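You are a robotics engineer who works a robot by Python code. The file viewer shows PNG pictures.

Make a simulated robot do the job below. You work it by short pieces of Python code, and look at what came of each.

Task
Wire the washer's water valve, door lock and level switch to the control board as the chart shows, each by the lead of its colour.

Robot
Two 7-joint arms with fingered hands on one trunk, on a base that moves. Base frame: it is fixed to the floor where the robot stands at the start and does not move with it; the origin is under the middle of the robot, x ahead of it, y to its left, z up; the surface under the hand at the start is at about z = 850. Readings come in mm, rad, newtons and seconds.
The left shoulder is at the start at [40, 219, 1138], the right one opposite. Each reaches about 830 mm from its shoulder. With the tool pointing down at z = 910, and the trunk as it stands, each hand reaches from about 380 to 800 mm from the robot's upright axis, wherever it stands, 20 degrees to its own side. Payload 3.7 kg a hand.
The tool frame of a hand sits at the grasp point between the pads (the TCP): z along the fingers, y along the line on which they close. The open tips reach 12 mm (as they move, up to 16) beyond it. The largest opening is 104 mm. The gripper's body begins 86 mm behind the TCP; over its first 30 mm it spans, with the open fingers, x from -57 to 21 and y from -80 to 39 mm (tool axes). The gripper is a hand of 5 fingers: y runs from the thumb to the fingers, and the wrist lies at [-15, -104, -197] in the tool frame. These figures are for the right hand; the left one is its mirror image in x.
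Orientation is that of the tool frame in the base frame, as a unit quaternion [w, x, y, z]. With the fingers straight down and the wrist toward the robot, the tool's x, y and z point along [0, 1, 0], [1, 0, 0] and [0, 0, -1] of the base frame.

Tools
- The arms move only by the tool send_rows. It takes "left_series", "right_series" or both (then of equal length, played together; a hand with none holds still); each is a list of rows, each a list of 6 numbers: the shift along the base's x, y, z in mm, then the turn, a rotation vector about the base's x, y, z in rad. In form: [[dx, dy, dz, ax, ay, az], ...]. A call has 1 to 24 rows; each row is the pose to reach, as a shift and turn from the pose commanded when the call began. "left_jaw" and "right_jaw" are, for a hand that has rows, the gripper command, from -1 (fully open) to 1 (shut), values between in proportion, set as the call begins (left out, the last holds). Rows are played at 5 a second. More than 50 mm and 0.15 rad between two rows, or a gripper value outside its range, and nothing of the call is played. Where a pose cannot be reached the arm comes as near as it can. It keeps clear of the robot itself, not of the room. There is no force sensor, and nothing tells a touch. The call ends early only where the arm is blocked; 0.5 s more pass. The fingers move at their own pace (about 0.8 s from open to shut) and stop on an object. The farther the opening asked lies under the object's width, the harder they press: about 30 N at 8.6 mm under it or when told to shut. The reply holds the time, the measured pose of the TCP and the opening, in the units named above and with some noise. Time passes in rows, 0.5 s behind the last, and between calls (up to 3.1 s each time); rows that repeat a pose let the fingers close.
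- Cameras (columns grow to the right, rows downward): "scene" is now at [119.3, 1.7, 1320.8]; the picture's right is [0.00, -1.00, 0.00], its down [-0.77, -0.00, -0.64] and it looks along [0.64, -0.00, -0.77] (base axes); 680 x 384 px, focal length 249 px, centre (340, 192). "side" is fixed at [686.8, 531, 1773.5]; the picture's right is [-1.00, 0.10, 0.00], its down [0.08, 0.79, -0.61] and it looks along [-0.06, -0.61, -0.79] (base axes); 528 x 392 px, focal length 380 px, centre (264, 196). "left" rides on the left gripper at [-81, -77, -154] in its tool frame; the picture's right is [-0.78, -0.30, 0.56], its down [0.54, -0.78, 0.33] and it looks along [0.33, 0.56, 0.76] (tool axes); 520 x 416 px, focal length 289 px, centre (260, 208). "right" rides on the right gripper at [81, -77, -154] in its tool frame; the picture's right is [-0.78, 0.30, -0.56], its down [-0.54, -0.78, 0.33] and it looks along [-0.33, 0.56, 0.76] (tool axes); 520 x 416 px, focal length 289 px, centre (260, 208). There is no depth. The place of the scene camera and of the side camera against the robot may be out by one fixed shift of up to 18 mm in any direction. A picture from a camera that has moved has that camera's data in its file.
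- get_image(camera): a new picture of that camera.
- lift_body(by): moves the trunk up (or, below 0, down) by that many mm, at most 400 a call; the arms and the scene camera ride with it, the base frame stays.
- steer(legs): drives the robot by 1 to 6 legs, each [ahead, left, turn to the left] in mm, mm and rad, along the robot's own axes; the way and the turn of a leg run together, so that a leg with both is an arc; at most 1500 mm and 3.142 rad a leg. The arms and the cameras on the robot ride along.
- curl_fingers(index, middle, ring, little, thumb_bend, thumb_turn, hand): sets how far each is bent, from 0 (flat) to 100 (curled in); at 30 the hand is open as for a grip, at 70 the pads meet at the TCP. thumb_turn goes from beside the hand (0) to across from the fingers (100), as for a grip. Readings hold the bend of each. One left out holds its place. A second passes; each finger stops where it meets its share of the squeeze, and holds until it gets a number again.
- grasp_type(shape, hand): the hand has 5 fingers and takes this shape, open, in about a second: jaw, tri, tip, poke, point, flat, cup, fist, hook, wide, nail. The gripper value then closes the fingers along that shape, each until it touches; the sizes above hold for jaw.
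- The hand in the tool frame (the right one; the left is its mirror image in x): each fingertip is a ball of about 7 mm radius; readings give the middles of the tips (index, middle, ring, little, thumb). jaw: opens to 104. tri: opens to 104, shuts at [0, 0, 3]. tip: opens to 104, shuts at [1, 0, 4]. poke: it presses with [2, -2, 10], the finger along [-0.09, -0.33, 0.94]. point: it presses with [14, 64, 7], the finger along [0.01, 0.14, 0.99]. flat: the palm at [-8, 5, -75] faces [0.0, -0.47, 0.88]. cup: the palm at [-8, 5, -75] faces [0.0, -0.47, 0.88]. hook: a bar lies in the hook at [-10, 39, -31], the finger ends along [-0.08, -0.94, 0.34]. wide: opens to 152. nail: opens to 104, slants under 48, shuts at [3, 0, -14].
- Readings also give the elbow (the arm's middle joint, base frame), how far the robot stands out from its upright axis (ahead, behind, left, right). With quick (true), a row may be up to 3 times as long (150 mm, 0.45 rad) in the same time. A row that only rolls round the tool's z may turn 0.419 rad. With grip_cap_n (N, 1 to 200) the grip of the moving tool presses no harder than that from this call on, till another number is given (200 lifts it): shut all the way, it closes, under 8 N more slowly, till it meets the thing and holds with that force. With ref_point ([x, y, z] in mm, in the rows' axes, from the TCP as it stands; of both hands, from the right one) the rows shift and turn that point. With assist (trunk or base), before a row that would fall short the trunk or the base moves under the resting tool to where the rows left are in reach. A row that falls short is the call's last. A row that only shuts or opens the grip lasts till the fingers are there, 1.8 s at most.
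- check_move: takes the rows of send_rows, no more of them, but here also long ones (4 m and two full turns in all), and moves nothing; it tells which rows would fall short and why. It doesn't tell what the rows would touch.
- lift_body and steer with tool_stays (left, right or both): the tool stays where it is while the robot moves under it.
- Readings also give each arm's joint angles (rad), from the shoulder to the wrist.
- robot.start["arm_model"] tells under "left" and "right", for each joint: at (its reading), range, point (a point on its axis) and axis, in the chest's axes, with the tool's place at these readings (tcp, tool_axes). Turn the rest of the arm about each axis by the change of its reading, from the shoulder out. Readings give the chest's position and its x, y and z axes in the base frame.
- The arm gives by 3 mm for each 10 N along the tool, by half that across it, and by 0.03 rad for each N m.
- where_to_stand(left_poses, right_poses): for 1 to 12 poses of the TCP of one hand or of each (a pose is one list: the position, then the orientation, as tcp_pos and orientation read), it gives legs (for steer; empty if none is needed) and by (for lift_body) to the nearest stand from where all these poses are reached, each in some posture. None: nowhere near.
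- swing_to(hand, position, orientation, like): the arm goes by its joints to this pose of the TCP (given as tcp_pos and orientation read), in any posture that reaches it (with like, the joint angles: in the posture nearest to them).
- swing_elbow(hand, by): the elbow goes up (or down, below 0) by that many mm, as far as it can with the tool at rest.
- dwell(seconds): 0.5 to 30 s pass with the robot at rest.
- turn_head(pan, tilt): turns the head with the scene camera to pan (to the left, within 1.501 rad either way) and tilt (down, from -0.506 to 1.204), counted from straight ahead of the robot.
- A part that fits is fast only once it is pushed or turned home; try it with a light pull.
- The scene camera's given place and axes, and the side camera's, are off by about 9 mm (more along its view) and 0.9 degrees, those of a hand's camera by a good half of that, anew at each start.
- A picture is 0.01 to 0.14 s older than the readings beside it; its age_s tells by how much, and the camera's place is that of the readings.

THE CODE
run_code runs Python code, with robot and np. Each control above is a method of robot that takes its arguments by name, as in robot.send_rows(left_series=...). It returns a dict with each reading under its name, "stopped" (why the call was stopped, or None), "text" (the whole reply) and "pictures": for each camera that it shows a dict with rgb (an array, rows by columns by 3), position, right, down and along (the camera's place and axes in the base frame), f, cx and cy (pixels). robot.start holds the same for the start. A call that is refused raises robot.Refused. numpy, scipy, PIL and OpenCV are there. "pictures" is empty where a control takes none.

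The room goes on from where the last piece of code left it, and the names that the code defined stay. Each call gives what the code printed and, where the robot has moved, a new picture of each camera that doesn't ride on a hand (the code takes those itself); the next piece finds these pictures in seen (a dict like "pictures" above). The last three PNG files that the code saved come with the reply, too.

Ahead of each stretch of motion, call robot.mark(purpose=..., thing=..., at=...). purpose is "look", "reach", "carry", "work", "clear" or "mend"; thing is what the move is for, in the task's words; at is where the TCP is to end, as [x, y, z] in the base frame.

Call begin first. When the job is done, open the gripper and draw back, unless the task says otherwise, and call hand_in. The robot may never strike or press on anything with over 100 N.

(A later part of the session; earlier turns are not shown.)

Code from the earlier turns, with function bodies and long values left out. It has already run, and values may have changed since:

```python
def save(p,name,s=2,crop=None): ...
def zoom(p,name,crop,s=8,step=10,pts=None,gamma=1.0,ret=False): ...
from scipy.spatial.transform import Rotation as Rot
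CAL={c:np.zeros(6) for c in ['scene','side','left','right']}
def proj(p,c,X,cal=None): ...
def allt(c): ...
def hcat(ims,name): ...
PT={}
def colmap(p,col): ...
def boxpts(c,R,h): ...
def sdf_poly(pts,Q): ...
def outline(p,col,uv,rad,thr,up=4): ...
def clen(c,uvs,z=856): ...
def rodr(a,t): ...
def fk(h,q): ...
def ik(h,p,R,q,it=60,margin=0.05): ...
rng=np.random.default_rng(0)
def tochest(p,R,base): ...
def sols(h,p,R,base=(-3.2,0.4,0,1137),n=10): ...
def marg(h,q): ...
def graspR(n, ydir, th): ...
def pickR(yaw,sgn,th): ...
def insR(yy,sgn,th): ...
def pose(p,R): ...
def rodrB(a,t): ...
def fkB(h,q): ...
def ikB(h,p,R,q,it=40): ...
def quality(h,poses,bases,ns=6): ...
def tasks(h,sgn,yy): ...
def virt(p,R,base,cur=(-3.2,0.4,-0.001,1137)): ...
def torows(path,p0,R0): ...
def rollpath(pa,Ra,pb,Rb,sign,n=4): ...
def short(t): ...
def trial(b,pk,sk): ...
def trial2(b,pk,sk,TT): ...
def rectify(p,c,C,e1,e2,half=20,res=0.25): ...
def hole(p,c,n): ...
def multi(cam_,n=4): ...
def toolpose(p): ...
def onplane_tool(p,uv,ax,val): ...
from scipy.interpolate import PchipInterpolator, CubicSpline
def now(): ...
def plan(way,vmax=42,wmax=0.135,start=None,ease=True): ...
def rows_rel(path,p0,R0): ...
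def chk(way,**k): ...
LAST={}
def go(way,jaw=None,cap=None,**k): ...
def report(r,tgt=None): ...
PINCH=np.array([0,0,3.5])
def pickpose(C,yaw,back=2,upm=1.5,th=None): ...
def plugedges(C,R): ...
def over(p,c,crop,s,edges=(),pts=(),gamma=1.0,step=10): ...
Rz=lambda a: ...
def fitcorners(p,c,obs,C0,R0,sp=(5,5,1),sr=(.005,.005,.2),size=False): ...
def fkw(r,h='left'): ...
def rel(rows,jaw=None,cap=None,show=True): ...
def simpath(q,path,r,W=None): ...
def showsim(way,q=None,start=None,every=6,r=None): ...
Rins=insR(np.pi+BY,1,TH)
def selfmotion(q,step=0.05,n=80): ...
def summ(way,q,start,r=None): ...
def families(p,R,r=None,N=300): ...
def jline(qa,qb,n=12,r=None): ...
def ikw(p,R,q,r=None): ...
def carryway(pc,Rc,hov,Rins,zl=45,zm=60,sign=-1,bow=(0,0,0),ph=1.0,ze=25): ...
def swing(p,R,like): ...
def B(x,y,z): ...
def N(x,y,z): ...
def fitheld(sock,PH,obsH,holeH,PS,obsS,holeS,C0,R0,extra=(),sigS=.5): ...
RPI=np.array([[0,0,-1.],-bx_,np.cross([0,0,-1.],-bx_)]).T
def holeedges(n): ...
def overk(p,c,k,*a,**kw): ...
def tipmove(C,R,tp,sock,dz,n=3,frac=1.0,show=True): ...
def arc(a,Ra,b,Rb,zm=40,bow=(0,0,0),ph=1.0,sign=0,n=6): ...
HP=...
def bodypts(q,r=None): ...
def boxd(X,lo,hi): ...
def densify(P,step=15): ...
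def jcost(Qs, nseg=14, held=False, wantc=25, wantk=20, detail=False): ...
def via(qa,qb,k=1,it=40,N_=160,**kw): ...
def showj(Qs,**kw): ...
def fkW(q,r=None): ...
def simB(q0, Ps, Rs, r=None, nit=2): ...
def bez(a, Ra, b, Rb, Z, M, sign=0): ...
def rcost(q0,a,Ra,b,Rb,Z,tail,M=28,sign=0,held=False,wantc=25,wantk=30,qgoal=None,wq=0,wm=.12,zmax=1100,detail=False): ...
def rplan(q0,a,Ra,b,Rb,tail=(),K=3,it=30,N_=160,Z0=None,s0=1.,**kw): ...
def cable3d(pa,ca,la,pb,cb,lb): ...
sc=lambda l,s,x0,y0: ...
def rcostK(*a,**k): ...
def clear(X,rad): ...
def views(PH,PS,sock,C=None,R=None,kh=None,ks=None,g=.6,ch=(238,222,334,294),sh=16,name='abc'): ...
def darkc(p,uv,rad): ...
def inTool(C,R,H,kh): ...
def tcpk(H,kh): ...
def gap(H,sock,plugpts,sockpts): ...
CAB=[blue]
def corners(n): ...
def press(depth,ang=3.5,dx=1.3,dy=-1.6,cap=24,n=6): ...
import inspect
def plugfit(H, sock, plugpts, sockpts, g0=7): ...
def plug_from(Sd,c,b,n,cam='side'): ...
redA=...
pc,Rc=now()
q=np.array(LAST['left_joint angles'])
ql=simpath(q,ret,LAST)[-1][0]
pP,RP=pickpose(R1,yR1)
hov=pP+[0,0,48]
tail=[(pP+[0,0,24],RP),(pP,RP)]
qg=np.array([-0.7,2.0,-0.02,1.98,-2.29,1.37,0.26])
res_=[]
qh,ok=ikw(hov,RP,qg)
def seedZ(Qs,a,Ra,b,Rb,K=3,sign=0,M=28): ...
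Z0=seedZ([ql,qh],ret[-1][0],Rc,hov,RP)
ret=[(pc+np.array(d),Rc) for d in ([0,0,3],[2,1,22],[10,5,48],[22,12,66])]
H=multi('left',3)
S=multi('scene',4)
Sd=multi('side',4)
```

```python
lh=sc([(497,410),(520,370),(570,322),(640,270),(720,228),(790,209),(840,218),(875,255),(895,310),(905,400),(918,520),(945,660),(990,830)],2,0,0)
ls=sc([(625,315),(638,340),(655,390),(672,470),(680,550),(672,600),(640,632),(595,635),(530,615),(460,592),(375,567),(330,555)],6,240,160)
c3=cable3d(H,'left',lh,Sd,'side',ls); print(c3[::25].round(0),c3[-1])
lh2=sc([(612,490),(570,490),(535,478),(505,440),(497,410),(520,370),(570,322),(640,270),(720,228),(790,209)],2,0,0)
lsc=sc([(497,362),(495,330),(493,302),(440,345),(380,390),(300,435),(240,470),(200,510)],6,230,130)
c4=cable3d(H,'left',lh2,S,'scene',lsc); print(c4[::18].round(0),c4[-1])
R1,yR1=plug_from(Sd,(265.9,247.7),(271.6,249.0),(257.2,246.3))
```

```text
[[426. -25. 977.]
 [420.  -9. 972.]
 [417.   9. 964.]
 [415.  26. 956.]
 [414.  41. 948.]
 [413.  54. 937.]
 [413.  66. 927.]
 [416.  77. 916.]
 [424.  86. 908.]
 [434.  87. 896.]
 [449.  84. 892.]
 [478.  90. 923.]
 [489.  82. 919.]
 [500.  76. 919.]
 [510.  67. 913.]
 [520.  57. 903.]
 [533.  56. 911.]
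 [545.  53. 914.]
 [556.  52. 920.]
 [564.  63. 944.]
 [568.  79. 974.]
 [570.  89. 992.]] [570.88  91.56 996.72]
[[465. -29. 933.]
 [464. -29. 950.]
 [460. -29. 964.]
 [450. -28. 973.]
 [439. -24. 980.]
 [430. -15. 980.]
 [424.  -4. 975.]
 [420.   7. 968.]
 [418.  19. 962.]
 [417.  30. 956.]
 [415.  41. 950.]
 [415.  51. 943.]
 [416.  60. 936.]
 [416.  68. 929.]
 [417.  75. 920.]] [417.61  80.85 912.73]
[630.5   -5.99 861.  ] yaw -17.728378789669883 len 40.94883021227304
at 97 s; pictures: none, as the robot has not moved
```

```python
redA=densify(np.vstack([c4[::18],[(424,86,908),(434,87,896),(455,80,886),(500,62,878),(560,25,866)]]))
CAB[1]=redA
pc,Rc=now(); q=np.array(LAST['left_joint angles'])
pP,RP=pickpose(R1,yR1); hov=pP+[0,0,48]; tail=[(pP+[0,0,24],RP),(pP,RP)]
qh,ok=ikw(hov,RP,qg)
Z0=seedZ([q,qh],pc,Rc,hov,RP)
best=[]
for k in range(2):
    best.append(rplan(q,pc,Rc,hov,RP,tail=tail,it=40,Z0=Z0*(1 if k==0 else .6),s0=.5,qgoal=qg,wq=120,wantk=30))
```

```text
{'cost': 666.32, 'L': 163.46, 'rot': 186.51, 'clear': 49.13, 'arm': 27.94, 'cable': -19.51, 'm': 0.15, 'mend': 0.42, 'err': 0.01}
   [485. -11. 988.] [-0.31  2.19 -0.57  1.42 -0.01  1.71 -0.22] clr 70 cab -1 elb [ 402.  154. 1300.]
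   [486. -11. 988.] [-0.48  2.18 -0.29  1.33 -0.31  1.86 -0.55] clr 72 cab 22 elb [ 418.  130. 1284.]
   [492.  -9. 985.] [-0.39  2.28 -0.22  1.55 -0.67  1.67 -0.8 ] clr 65 cab 28 elb [ 398.  121. 1319.]
   [511.  -4. 975.] [-0.17  2.34 -0.31  1.88 -1.07  1.32 -0.87] clr 56 cab 34 elb [ 366.  149. 1348.]
   [545.   3. 958.] [ 0.    2.34 -0.52  2.09 -1.49  0.96 -0.75] clr 55 cab 53 elb [ 347.  181. 1352.]
   [584.   4. 937.] [-0.04  2.28 -0.6   2.15 -1.97  0.85 -0.25] clr 67 cab 63 elb [ 362.  183. 1336.]
   [619.  -2. 918.] [-0.36  2.13 -0.29  2.08 -2.16  1.24  0.17] clr 54 cab 31 elb [ 411.  153. 1284.]
   [627.  -5. 913.] [-0.51  2.12 -0.15  2.02 -2.14  1.34  0.23] clr 49 cab 27 elb [ 423.  135. 1271.]
   end [-0.74  2.09 -0.04  1.96 -2.22  1.32  0.33]
{'cost': 661.36, 'L': 165.46, 'rot': 185.2, 'clear': 49.13, 'arm': 27.94, 'cable': -18.93, 'm': 0.14, 'mend': 0.42, 'err': 0.01}
   [485. -12. 988.] [-0.32  2.25 -0.55  1.46 -0.07  1.67 -0.26] clr 71 cab 2 elb [ 397.  144. 1313.]
   [486. -11. 988.] [-0.39  2.28 -0.34  1.47 -0.4   1.7  -0.61] clr 70 cab 22 elb [ 400.  124. 1316.]
   [494.  -9. 984.] [-0.23  2.38 -0.33  1.76 -0.77  1.41 -0.8 ] clr 62 cab 28 elb [ 368.  132. 1352.]
   [518.  -1. 972.] [-0.05  2.43 -0.47  2.05 -1.19  1.02 -0.83] clr 55 cab 37 elb [ 337.  161. 1370.]
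   [556.   7. 951.] [ 0.02  2.41 -0.68  2.15 -1.65  0.67 -0.63] clr 56 cab 60 elb [ 334.  179. 1366.]
   [594.   7. 931.] [-0.    2.27 -0.69  2.15 -2.12  0.75 -0.15] clr 63 cab 62 elb [ 362.  192. 1331.]
   [621.  -2. 916.] [-0.33  2.09 -0.3   2.07 -2.2   1.26  0.16] clr 52 cab 30 elb [ 412.  164. 1275.]
   [627.  -5. 913.] [-0.5   2.08 -0.13  2.02 -2.16  1.38  0.21] clr 49 cab 27 elb [ 425.  144. 1262.]
   end [-0.73  2.05 -0.01  1.96 -2.24  1.35  0.3 ]
at 97 s; pictures: none, as the robot has not moved
```

```python
def rplan2(q0,a,Ra,b,Rb,Z0,tail=(),it=30,N_=160,sp=0.,sr=.25,**kw):
    K=len(Z0); mu=Z0.copy(); sd=np.tile([sp,sp,sp,sr,sr,sr],(K,1)); best=(1e18,None)
    for i in range(it):
        Z=mu+sd*rng.standard_normal((N_,K,6)); Z[0]=mu
        c=rcost(q0,a,Ra,b,Rb,Z,tail,**kw)+0.02*((Z[:,:,:3]-Z0[:,:3])**2).sum((1,2)); e=np.argsort(c)[:18]
        if c[e[0]]<best[0]: best=(c[e[0]],Z[e[0]].copy())
        new=Z[e].mean(0); sd=.65*sd+.35*np.sqrt(((Z[e]-mu)**2).mean(0)); mu=new
    info,Ps,Rs,q,d,dc=rcost(q0,a,Ra,b,Rb,best[1][None],tail,detail=True,**kw)
    print({k:round(float(v),2) for k,v in info.items()}); M=len(d)
    for i in list(range(2,M,4))+[M-1]: print('  ',Ps[i].round(0),q[i],'clr %.0f cab %.0f'%(d[i],dc[i]),'elb',bodypts(q[i][None])[2][0,len(HP)].round(0))
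    print('   end',q[-1])
    return [(Ps[i],Rs[i]) for i in range(M)],q[M-1],best[1]
Z1=best[0][2].copy(); Z1[:,:3]=[[0,20,22],[0,0,0],[0,0,0]]
way,qe,Z=rplan2(q,pc,Rc,hov,RP,Z1,tail=tail,it=35,sp=6,qgoal=qg,wq=120)
print(summ(way,q,(pc,Rc)))
print(chk(way))
```

```text
{'cost': 670.22, 'L': 167.26, 'rot': 186.78, 'clear': 49.13, 'arm': 27.94, 'cable': -9.43, 'm': 0.13, 'mend': 0.42, 'err': 0.01}
   [495.  -7. 986.] [-0.32  2.26 -0.55  1.45 -0.1   1.64 -0.28] clr 71 cab 25 elb [ 395.  141. 1315.]
   [511.  -1. 982.] [-0.4   2.29 -0.36  1.44 -0.46  1.65 -0.66] clr 63 cab 38 elb [ 399.  120. 1318.]
   [530.   5. 976.] [-0.26  2.38 -0.38  1.71 -0.84  1.33 -0.87] clr 61 cab 58 elb [ 371.  127. 1350.]
   [552.   8. 966.] [-0.09  2.43 -0.52  1.99 -1.25  0.92 -0.89] clr 67 cab 63 elb [ 343.  153. 1369.]
   [575.   7. 951.] [-0.04  2.43 -0.69  2.11 -1.7   0.59 -0.63] clr 69 cab 71 elb [ 337.  166. 1369.]
   [598.   3. 935.] [-0.02  2.28 -0.68  2.15 -2.16  0.74 -0.12] clr 67 cab 69 elb [ 362.  188. 1334.]
   [621.  -3. 918.] [-0.34  2.11 -0.3   2.08 -2.2   1.24  0.17] clr 53 cab 30 elb [ 412.  159. 1280.]
   [627.  -5. 913.] [-0.5   2.1  -0.14  2.02 -2.15  1.36  0.22] clr 49 cab 27 elb [ 424.  139. 1267.]
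   end [-0.74  2.07 -0.03  1.96 -2.23  1.33  0.32]
('ok', 'minm 0.12 endm 0.42 dq 0.19', 'minelb 1274', 'q', array([-0.52,  2.14, -0.16,  2.02, -2.13,  1.32,  0.24]), 'elb', array([ 422.,  131., 1274.]))
(26, 'every row is in reach | ')
at 97 s; pictures: scene, side
```

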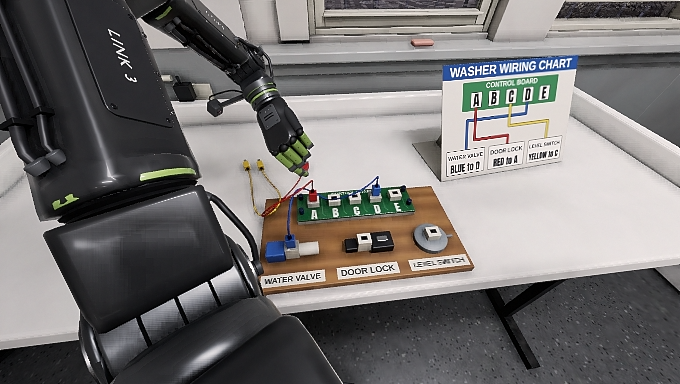

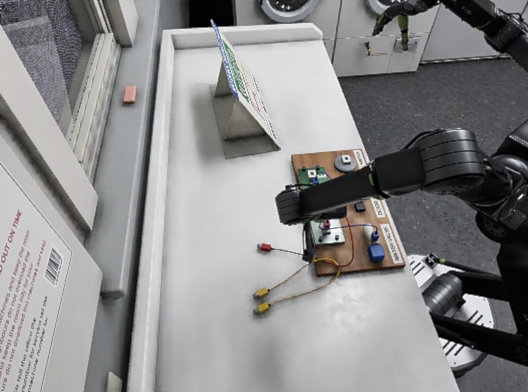

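```python
print(len(plan(way,wmax=.146)[1]))
robot.mark(purpose='reach',thing='second plug of the red lead',at=list(map(float,pP)))
r=go(way,jaw=0.45,wmax=.146)
H=multi('left',4)
Rp=lambda yaw: Rz(yaw)
E=plugedges(R1,Rot.from_euler('z',yR1).as_matrix())
u=proj(H,'left',R1); print(u)
cr=(int(u[0])-45,int(u[1])-35,int(u[0])+45,int(u[1])+35); print(cr)
zoom(H,'a.png',cr,s=12,step=5,gamma=0.7)
hcat([overk(H,'left',CAL['left'],cr,10,E,gamma=.7)],'b.png')
save(H,'c.png',2)
```

```text
24
tcp [627.54  -4.81 913.49] err [ 1.   -0.09  0.23] rot [ 0.06 -0.05  0.34] | read [627.2, -5.3, 913.4] w 27.4 q [-0.452, 1.922, -0.052, 2.032, -2.243, 1.525, 0.112] elbow [428.1, 177.2, 1225.9] tips [0.2, 21.0, 4.3] [-0.2, -22.3, 3.3] chest [-60.1, -20.3, 1137.5] t 102.1
[262.12 289.69]
(217, 254, 307, 324)
at 102 s; pictures: scene, side, a.png, b.png, c.png
```

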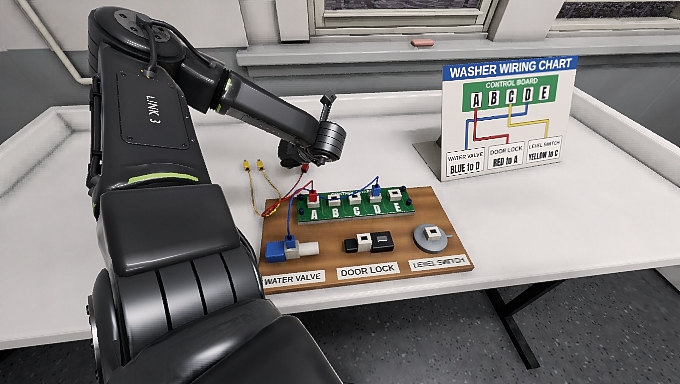

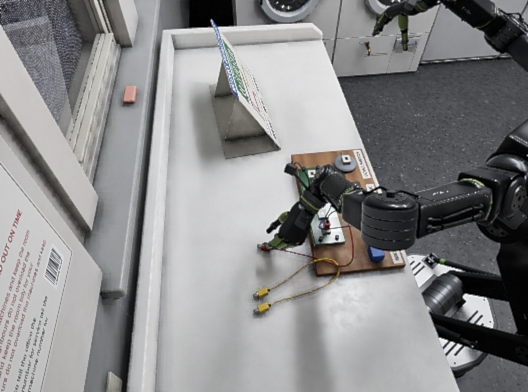

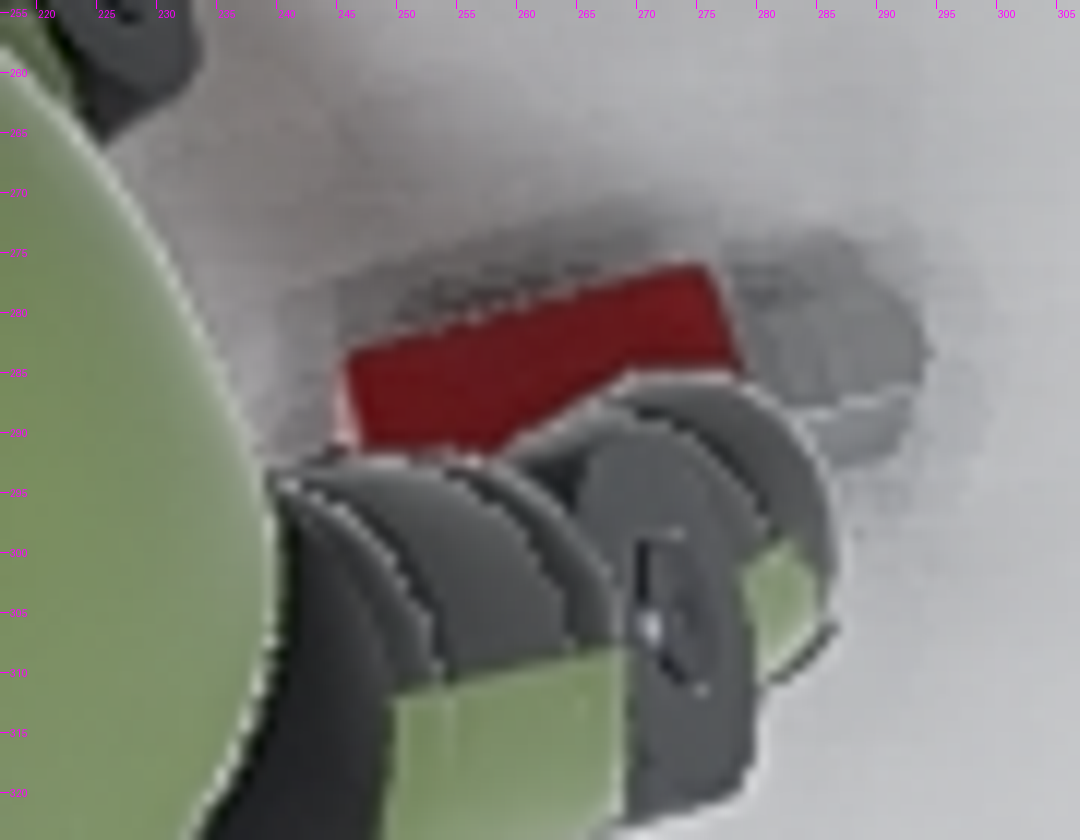

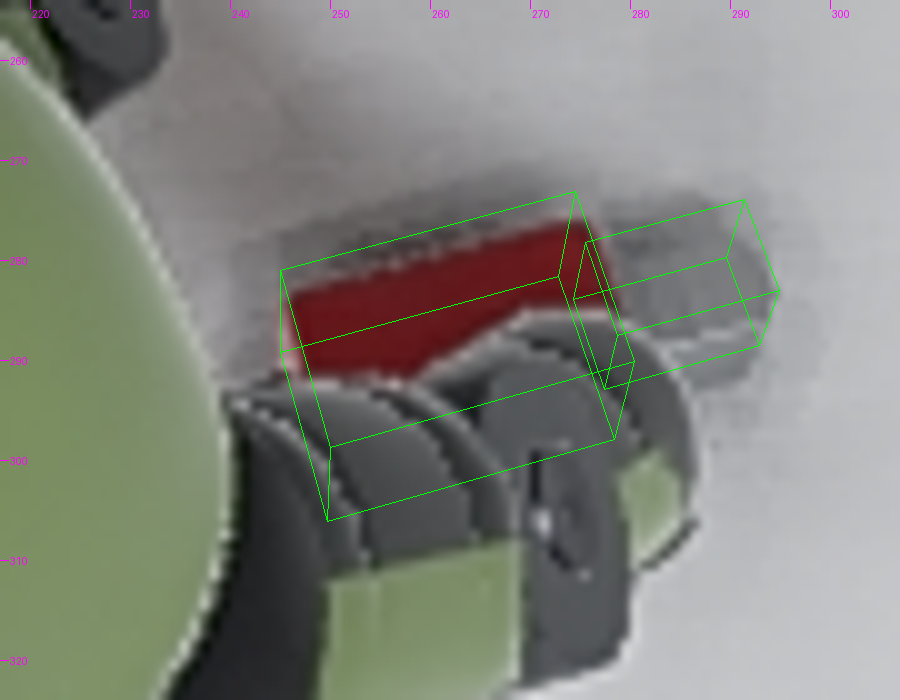

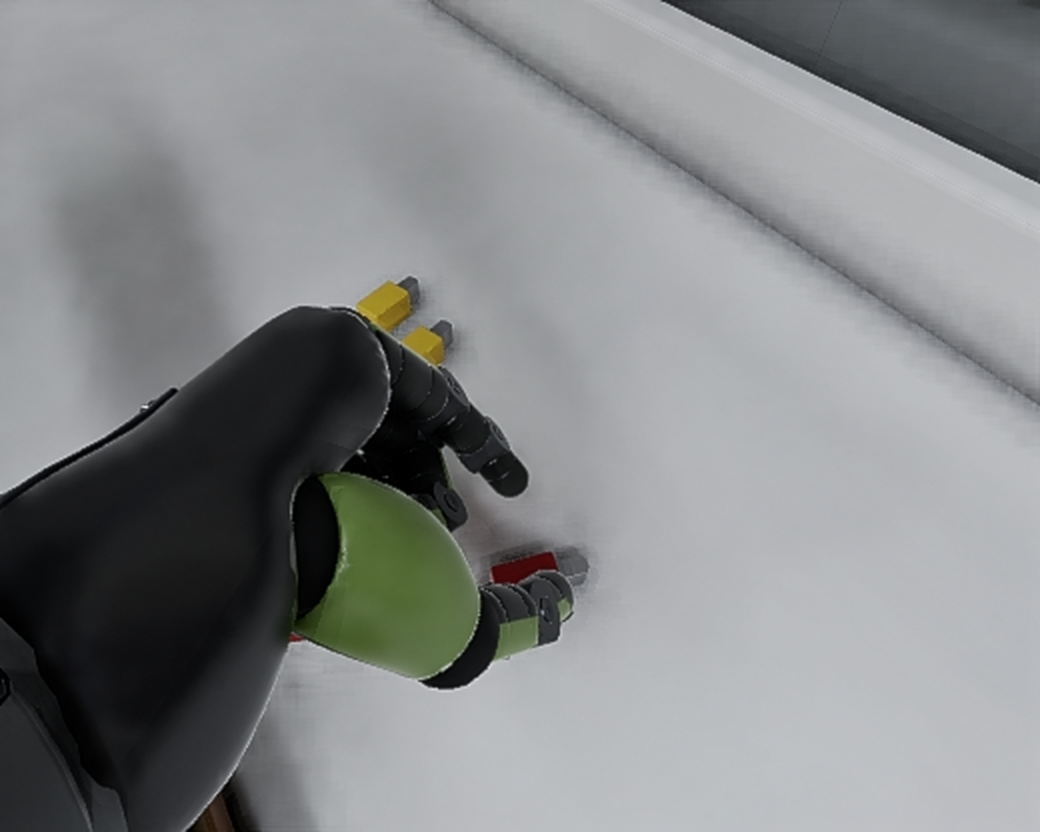

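```python
C,Rq,sz,rs=fitcorners(H,'left',[((-1,1,1),(245.7,283.3)),((1,1,1),(275.8,275.5))],R1,Rot.from_euler('z',yR1).as_matrix(),sp=(5,5,.3))
yw=np.arctan2(Rq[1,0],Rq[0,0]); print(C,np.degrees(yw),rs)
pP,RP=pickpose(C,yw); pc,Rc=now(); print(pP,pP-pc)
r=go([(pP+[0,0,22],RP),(pP+[0,0,6],RP),(pP+[0,0,1],RP)],jaw=0.56,vmax=16)
H=multi('left',4)
cr=(225,225,325,300)
zoom(H,'a.png',cr,s=10,step=5,gamma=0.7)
C2=C
hcat([overk(H,'left',CAL['left'],cr,10,plugedges(C,Rq),gamma=.7)],'b.png')
```

```text
[629.96  -7.96 861.01] -18.335881099787844 [ 0.17 -0.05 -0.18  0.05]
[626.02  -6.65 865.27] [ -1.52  -1.84 -48.22]
tcp [623.89  -6.79 864.29] err [-2.13 -0.14 -1.98] rot [-0.15  0.13 -0.41] | read [625.4, -8.0, 864.8] w 22.5 q [-0.717, 1.922, 0.065, 1.988, -2.32, 1.45, 0.215] elbow [440.5, 159.5, 1210.8] tips [0.7, 17.7, 3.9] [-0.2, -20.3, 4.5] chest [-60.2, -19.9, 1137.5] t 103.7
at 104 s; pictures: scene, side, a.png, b.png
```

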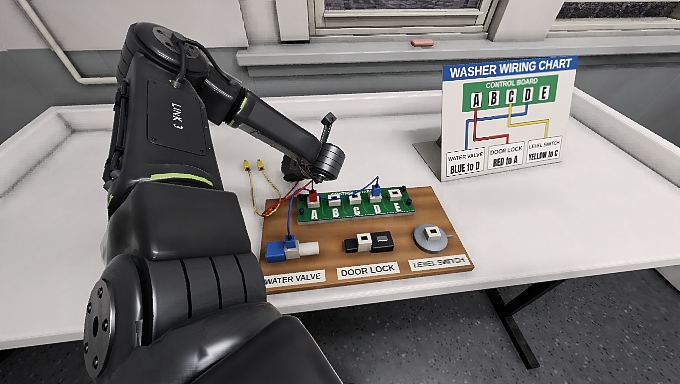

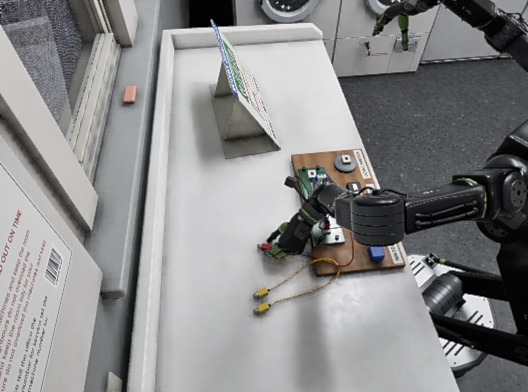

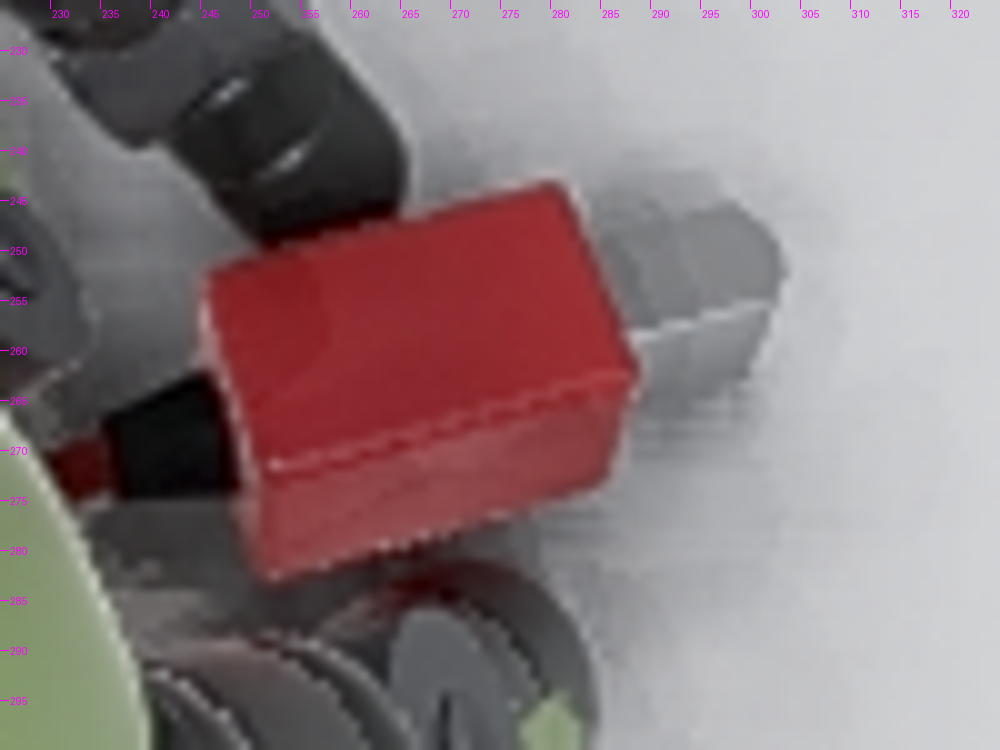

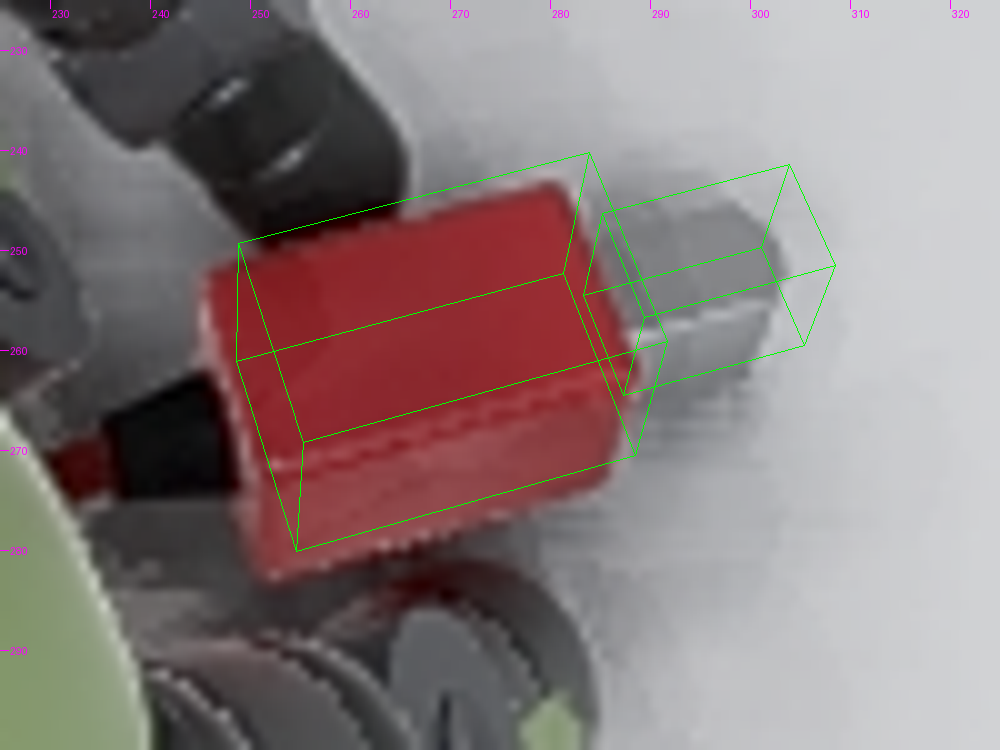

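```python
obs=[((-1,1,1),(245.3,252.2)),((1,1,1),(280.8,243.0)),((1,-1,1),(288.8,261.8)),((-1,-1,1),(251.7,271.8)),((-1,-1,-1),(251.3,283.0))]
C,Rq,sz,rs=fitcorners(H,'left',obs,C2,Rq,sp=(5,5,.7)); yw=np.arctan2(Rq[1,0],Rq[0,0]); print(C,np.degrees(yw),rs)
tp,Rt=toolpose(H); pP,RP=pickpose(C,yw); d=pP-tp; print('shift',d, 'n',d@Rq)
d=np.clip(d,-3,3); d[2]=np.clip(d[2],-1.5,0.5)
rel([d*.6,d,d,d],jaw=1,cap=10)
H=multi('left',4)
zoom(H,'a.png',(225,225,325,300),s=10,step=5,gamma=0.7)
```

```text
[627.02  -8.29 860.98] -18.306310353891167 [ 0.11 -0.21  0.03 -0.25 -0.23  0.15  0.08  0.35  0.02 -0.07]
shift [-0.81 -0.19  0.95] n [-0.71 -0.44  0.95]
tcp [623.76  -8.17 865.17] | read [624.9, -9.2, 865.9] w 13.0 q [-0.714, 1.923, 0.066, 1.991, -2.316, 1.454, 0.215] elbow [440.4, 156.5, 1207.4] tips [-0.9, 11.0, 3.3] [-0.6, -15.9, 1.9] chest [-60.2, -20.1, 1137.5] t 105.6
at 106 s; pictures: scene, side, a.png
```

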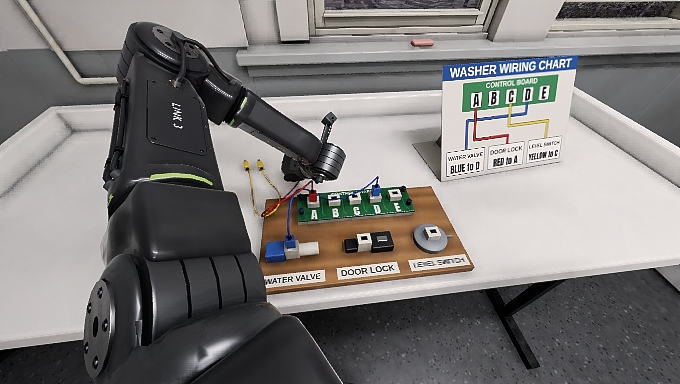

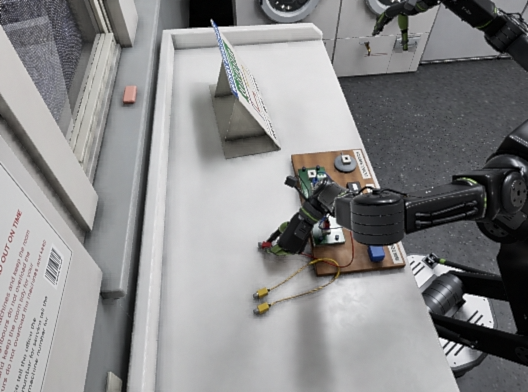

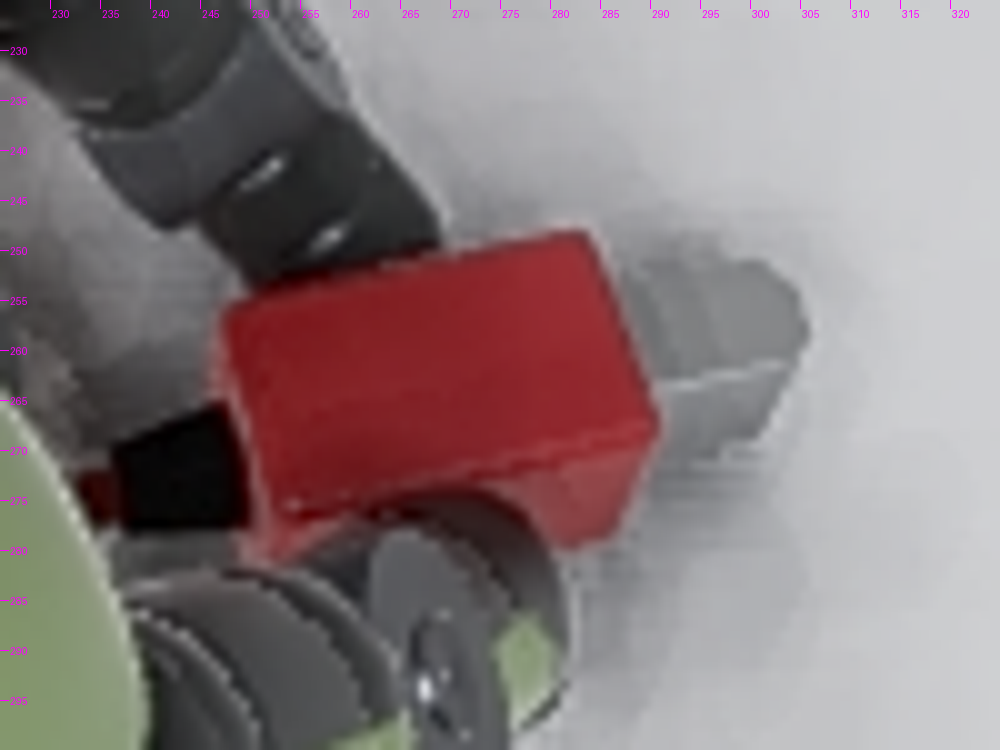

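```python
pc,Rc=now(); q=np.array(LAST['left_joint angles'])
CAB[1]=densify(c4[::18])
lift=[(pc+[0,0,z],Rc) for z in (8,20,35)]; ql=simpath(q,lift,LAST)[-1][0]
hv=PT['DL']+[-1.5,0,50]-Rins@PINCH
qD,ok=ikw(hv,Rins,np.array([0.21,1.97,-0.81,2.19,-0.05,0.76,-0.04])); print(qD,ok)
Z0=seedZ([ql,qD],lift[-1][0],Rc,hv,Rins); print(Z0)
Z1=Z0.copy(); Z1[:,:3]=[[-10,0,90],[0,0,-10],[0,0,20]]
tl=[(hv-[0,0,18],Rins),(hv-[0,0,35],Rins)]
way,qe,Z=rplan2(ql,lift[-1][0],Rc,hv,Rins,Z1,tail=tl,it=40,sp=8,held=True,qgoal=qD,wq=80)
print(summ([lift[-1]]+way,q,(pc,Rc)))
```

```text
[ 0.26  2.04 -0.8   2.22 -0.01  0.8  -0.02] True
[[-72.98  52.36 -74.49   0.     0.14  -0.21]
 [ 32.77  20.13 -18.52   0.12   0.04   0.01]
 [ -0.95  -1.32  -3.42   0.01  -0.01   0.  ]]
{'cost': 706.5, 'L': 349.27, 'rot': 138.99, 'clear': 15.04, 'arm': 77.17, 'cable': -41.13, 'm': 0.25, 'mend': 0.32, 'err': 0.01}
   [590. -22. 933.] [-0.22  1.86 -0.06  2.04 -1.98  1.56  0.01] clr 47 cab 46 elb [ 418.  202. 1222.]
   [547. -40. 967.] [ 0.01  1.82 -0.05  2.   -1.61  1.65 -0.02] clr 62 cab 38 elb [ 410.  220. 1215.]
   [507. -57. 988.] [ 0.15  1.76 -0.05  1.92 -1.32  1.72  0.04] clr 62 cab 23 elb [ 410.  229. 1198.]
   [ 468.  -74. 1000.] [ 0.25  1.69 -0.1   1.84 -1.05  1.75  0.14] clr 65 cab -2 elb [ 412.  232. 1177.]
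   [ 431.  -92. 1003.] [ 0.33  1.7  -0.27  1.81 -0.76  1.66  0.23] clr 65 cab 39 elb [ 410.  235. 1177.]
   [ 392. -109.  991.] [ 0.39  1.81 -0.55  1.9  -0.47  1.38  0.25] clr 51 cab 24 elb [ 397.  245. 1205.]
   [ 352. -123.  963.] [ 0.46  1.94 -0.86  2.14 -0.24  0.94  0.2 ] clr 23 cab 6 elb [ 376.  260. 1234.]
   [ 342. -127.  955.] [ 0.49  1.96 -0.94  2.22 -0.19  0.81  0.17] clr 15 cab -41 elb [ 372.  264. 1237.]
   end [ 0.45  1.89 -1.    2.19 -0.22  0.77  0.1 ]
('ok', 'minm 0.25 endm 0.30 dq 0.12', 'minelb 1172', 'q', array([ 0.49,  1.96, -0.94,  2.22, -0.19,  0.81,  0.17]), 'elb', array([ 372.,  264., 1237.]))
at 106 s; pictures: none, as the robot has not moved
```

```python
Z2=Z.copy(); Z2[0,2]+=22; Z2[2,2]+=10
info,Ps,Rs,qq,d,dc=rcost(ql,lift[-1][0],Rc,hv,Rins,Z2[None],tl,held=True,detail=True); print(info); print(np.c_[Ps[:28],dc].round(0)[::3])
way=[(Ps[i],Rs[i]) for i in range(28)]
full=[lift[-1]]+way
print(summ(full,q,(pc,Rc))); c_=chk(full); print(c_)
if 'every row' in c_[1]:
    robot.mark(purpose='carry',thing='red lead plug to the door lock',at=list(map(float,hv-[0,0,30])))
    r=go(full,wmax=.125)
    H=multi('left',4); S=multi('scene',4); Sd=multi('side',3)
    save(H,'a.png',2)
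    zoom(S,'b.png',(240,130,440,280),s=5,step=10,gamma=0.8)
    zoom(Sd,'c.png',(240,160,400,330),s=6,step=10,gamma=0.8)
```

```text
{'cost': np.float64(706.6335532003823), 'L': np.float64(373.06849305639736), 'rot': np.float64(138.98672645922764), 'clear': np.float64(15.038540420033314), 'arm': np.float64(77.16791801699287), 'cable': np.float64(-41.12763703890792), 'm': np.float64(0.21641493831092817), 'mend': np.float64(0.3246929126306899), 'err': np.float64(0.011336129166509954)}
[[ 613.  -13.  915.   33.]
 [ 579.  -26.  955.   55.]
 [ 547.  -40.  985.   47.]
 [ 516.  -52. 1003.   41.]
 [ 487.  -66. 1014.   34.]
 [ 459.  -79. 1021.   35.]
 [ 431.  -92. 1022.   52.]
 [ 402. -105. 1013.   36.]
 [ 373. -116.  989.   33.]
 [ 342. -127.  955.  -41.]]
('ok', 'minm 0.22 endm 0.30 dq 0.12', 'minelb 1164', 'q', array([ 0.51,  1.95, -0.95,  2.22, -0.2 ,  0.82,  0.18]), 'elb', array([ 372.,  266., 1234.]))
(20, 'every row is in reach | ')
tcp [ 345.18 -125.69  955.9 ] err [2.76 1.34 0.89] rot [ 0.22 -0.11  0.12] | read [344.5, -125.1, 957.0] w 12.7 q [0.517, 1.972, -0.956, 2.229, -0.199, 0.815, 0.185] elbow [367.7, 265.0, 1240.4] tips [-0.9, 11.0, 3.3] [-0.4, -14.7, 2.2] chest [-60.7, -19.5, 1137.1] t 110.5
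at 112 s; pictures: scene, side, a.png, b.png, c.png
```

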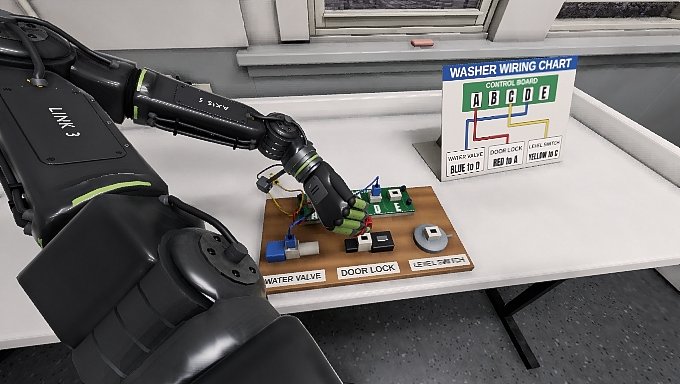

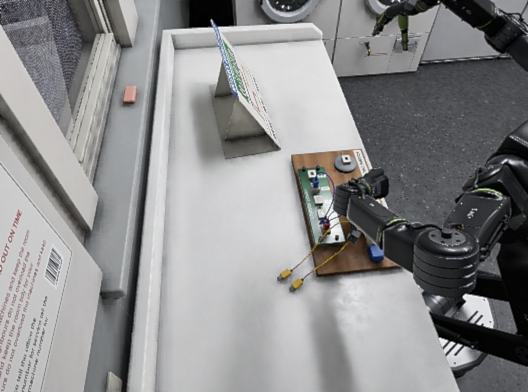

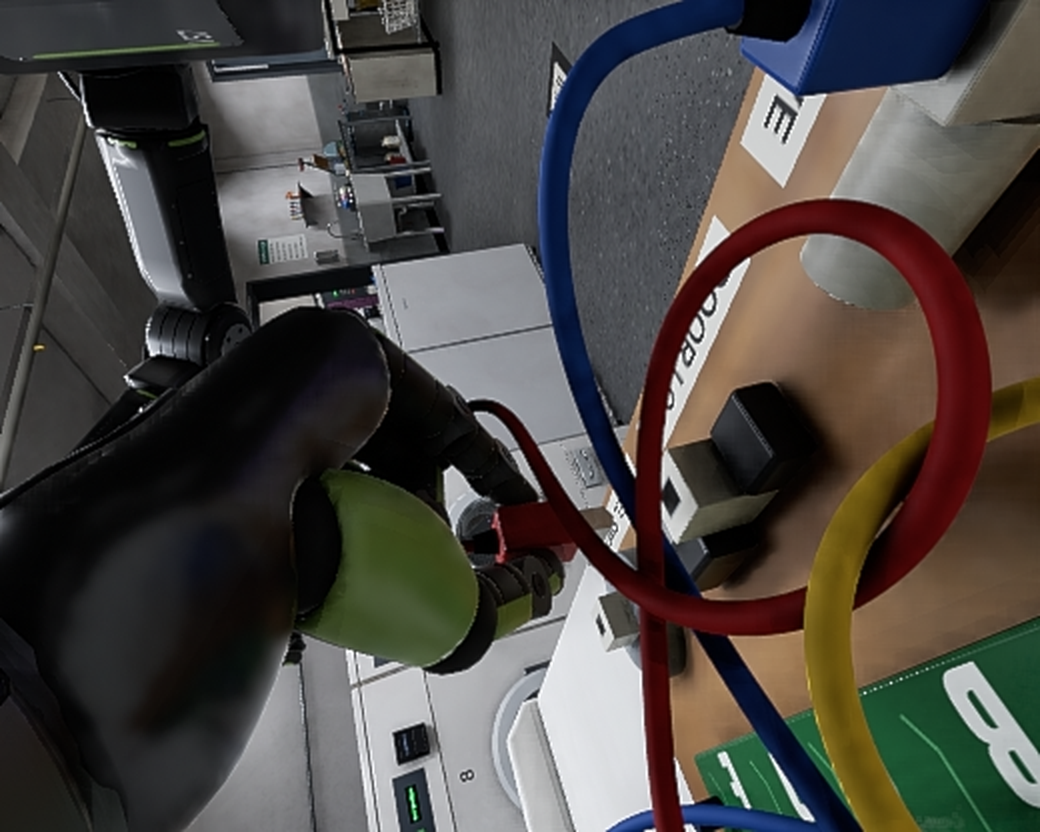

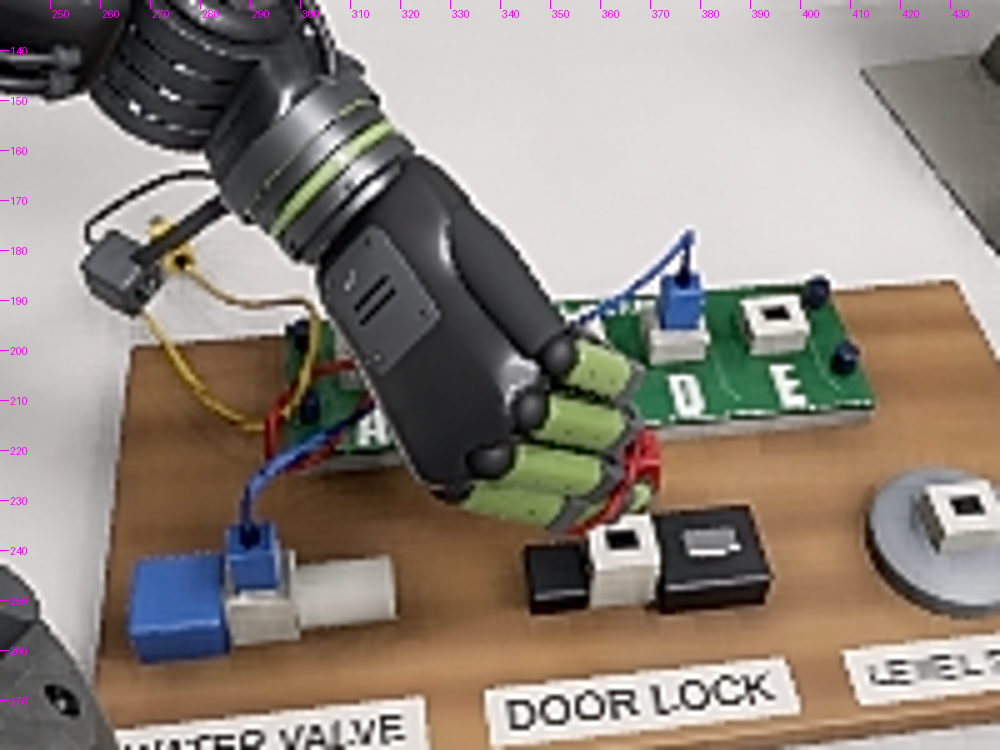

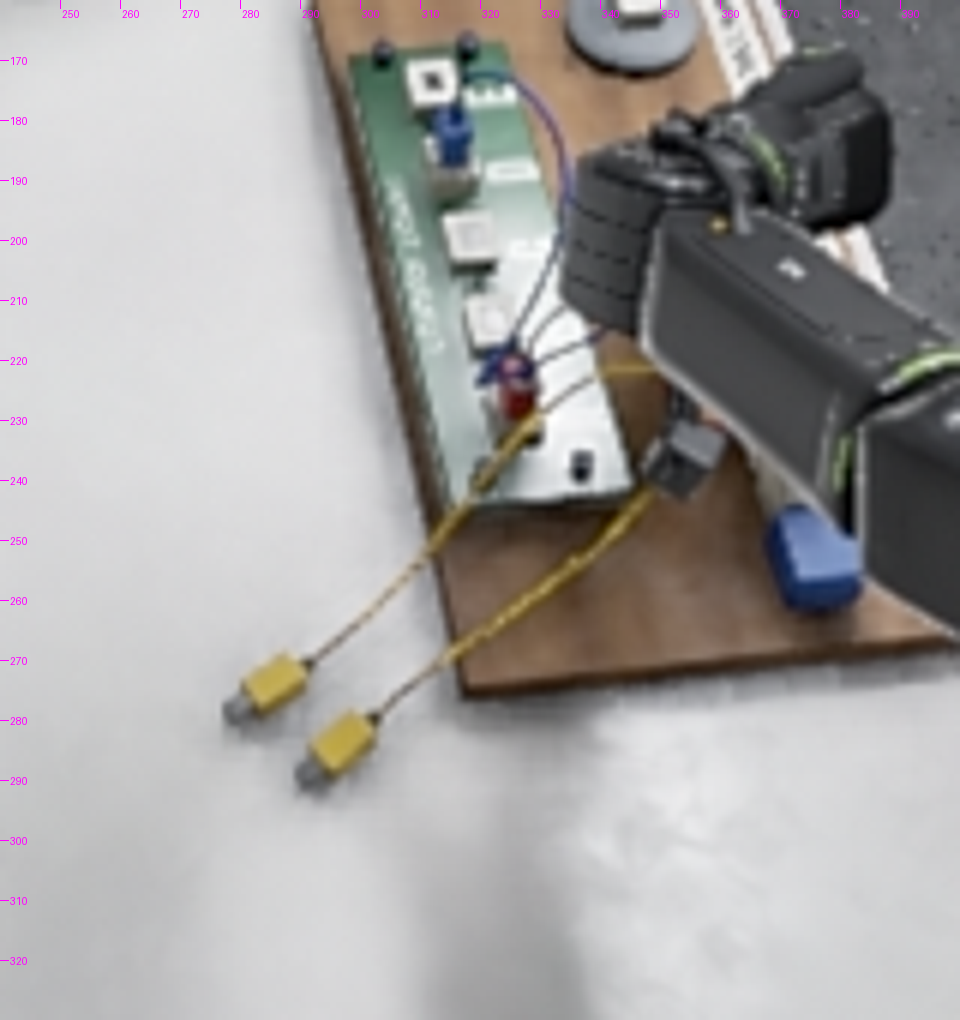

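```python
tp,Rt=toolpose(H); print(tp)
C0=tp+Rt@PINCH+[0,0,-2]
views(H,S,'DL',C0,RPI,ch=(238,212,368,290),sh=8,g=.55)
zoom(H,'a.png',(240,215,360,290),s=9,step=5,gamma=0.55)
print([k for k in PT if k.startswith('DL') or k.startswith('LS') or k.startswith('C')])
```

```text
[ 345.16 -125.7   955.98]
(238, 212, 368, 290) (346, 209, 382, 251)
['C', 'DL', 'LS', 'Cpp', 'Cpm', 'Cmm', 'Cmp', 'DLpp', 'DLpm', 'DLmm', 'DLmp', 'LSpp', 'LSpm', 'LSmm', 'LSmp']
at 112 s; pictures: b.png, c.png, a.png
```

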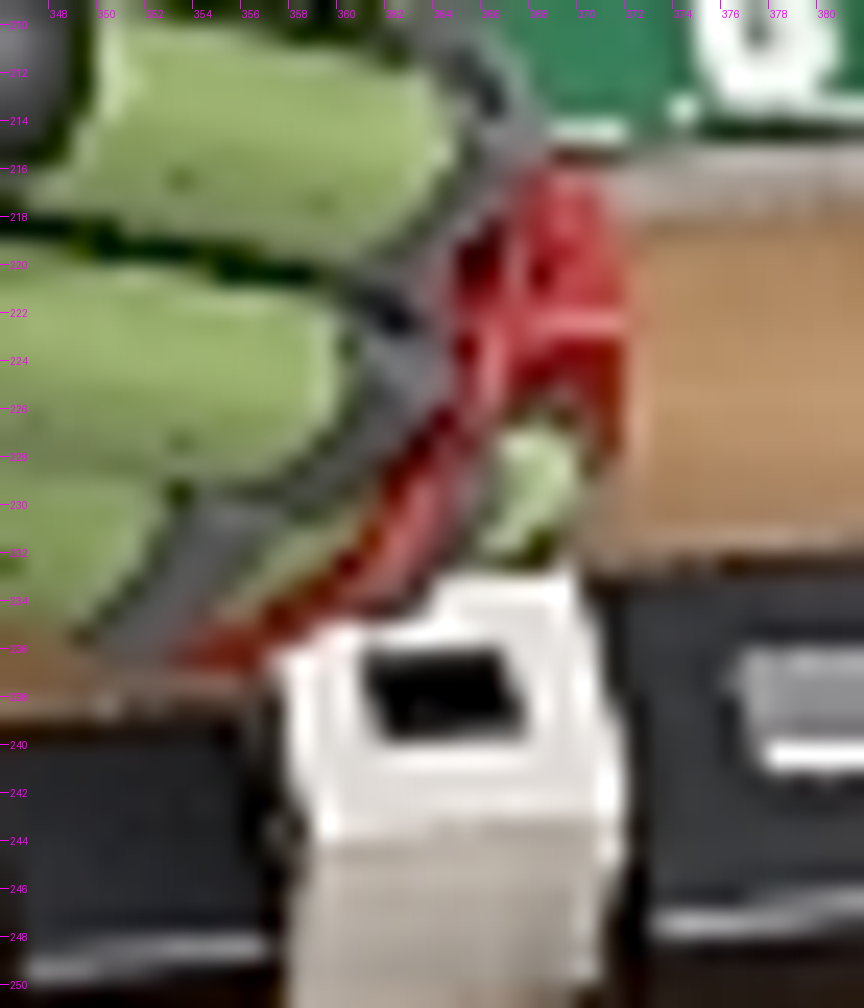

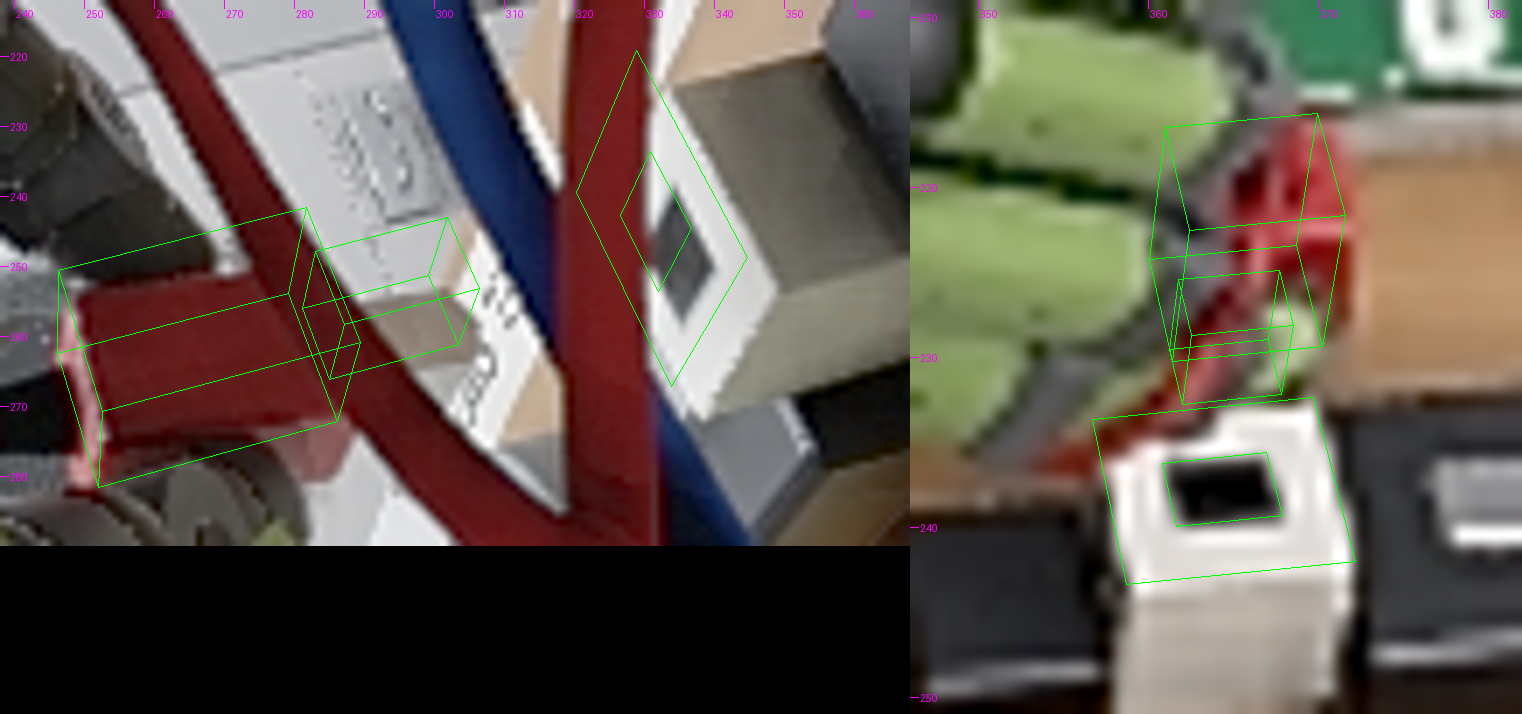

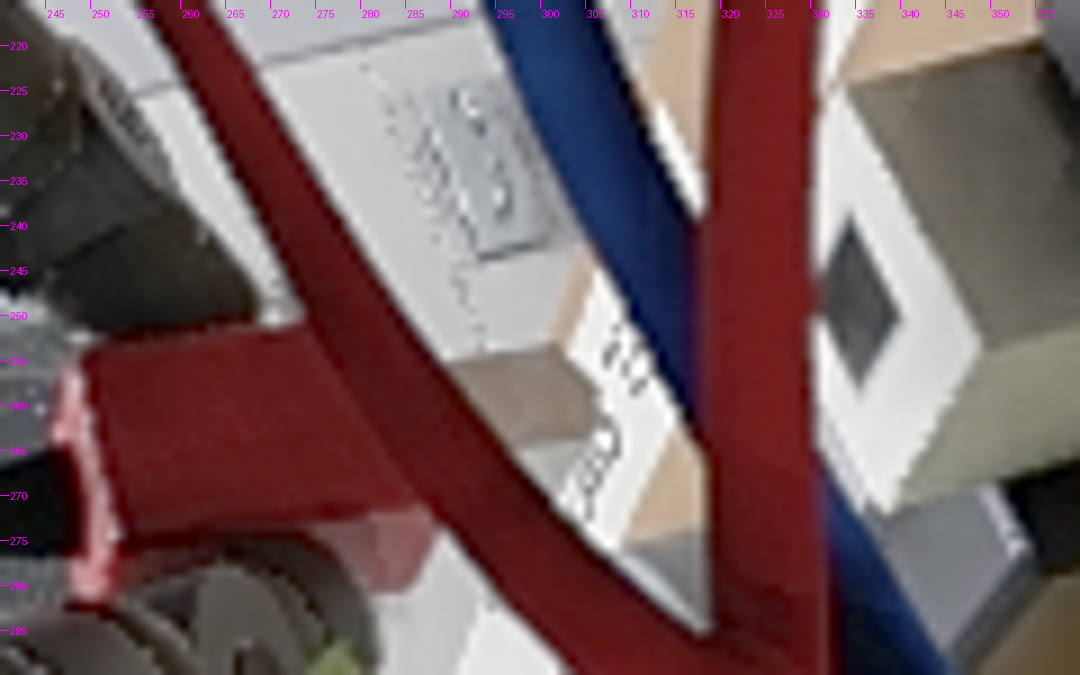

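```python
H=multi('left',6); S=multi('scene',6)
zoom(H,'a.png',(242,242,312,286),s=16,step=2,gamma=0.5)
zoom(H,'b.png',(322,218,358,276),s=16,step=2,gamma=0.9)
zoom(S,'c.png',(356,211,378,243),s=30,step=2,gamma=0.7)
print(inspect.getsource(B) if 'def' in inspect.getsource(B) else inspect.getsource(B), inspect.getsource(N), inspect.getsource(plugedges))
```

```text
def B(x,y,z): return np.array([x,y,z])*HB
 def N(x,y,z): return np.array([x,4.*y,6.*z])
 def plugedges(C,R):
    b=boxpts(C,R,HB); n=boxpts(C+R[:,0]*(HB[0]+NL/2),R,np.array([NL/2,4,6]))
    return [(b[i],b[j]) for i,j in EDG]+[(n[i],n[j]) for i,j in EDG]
at 116 s; pictures: a.png, b.png, c.png
```

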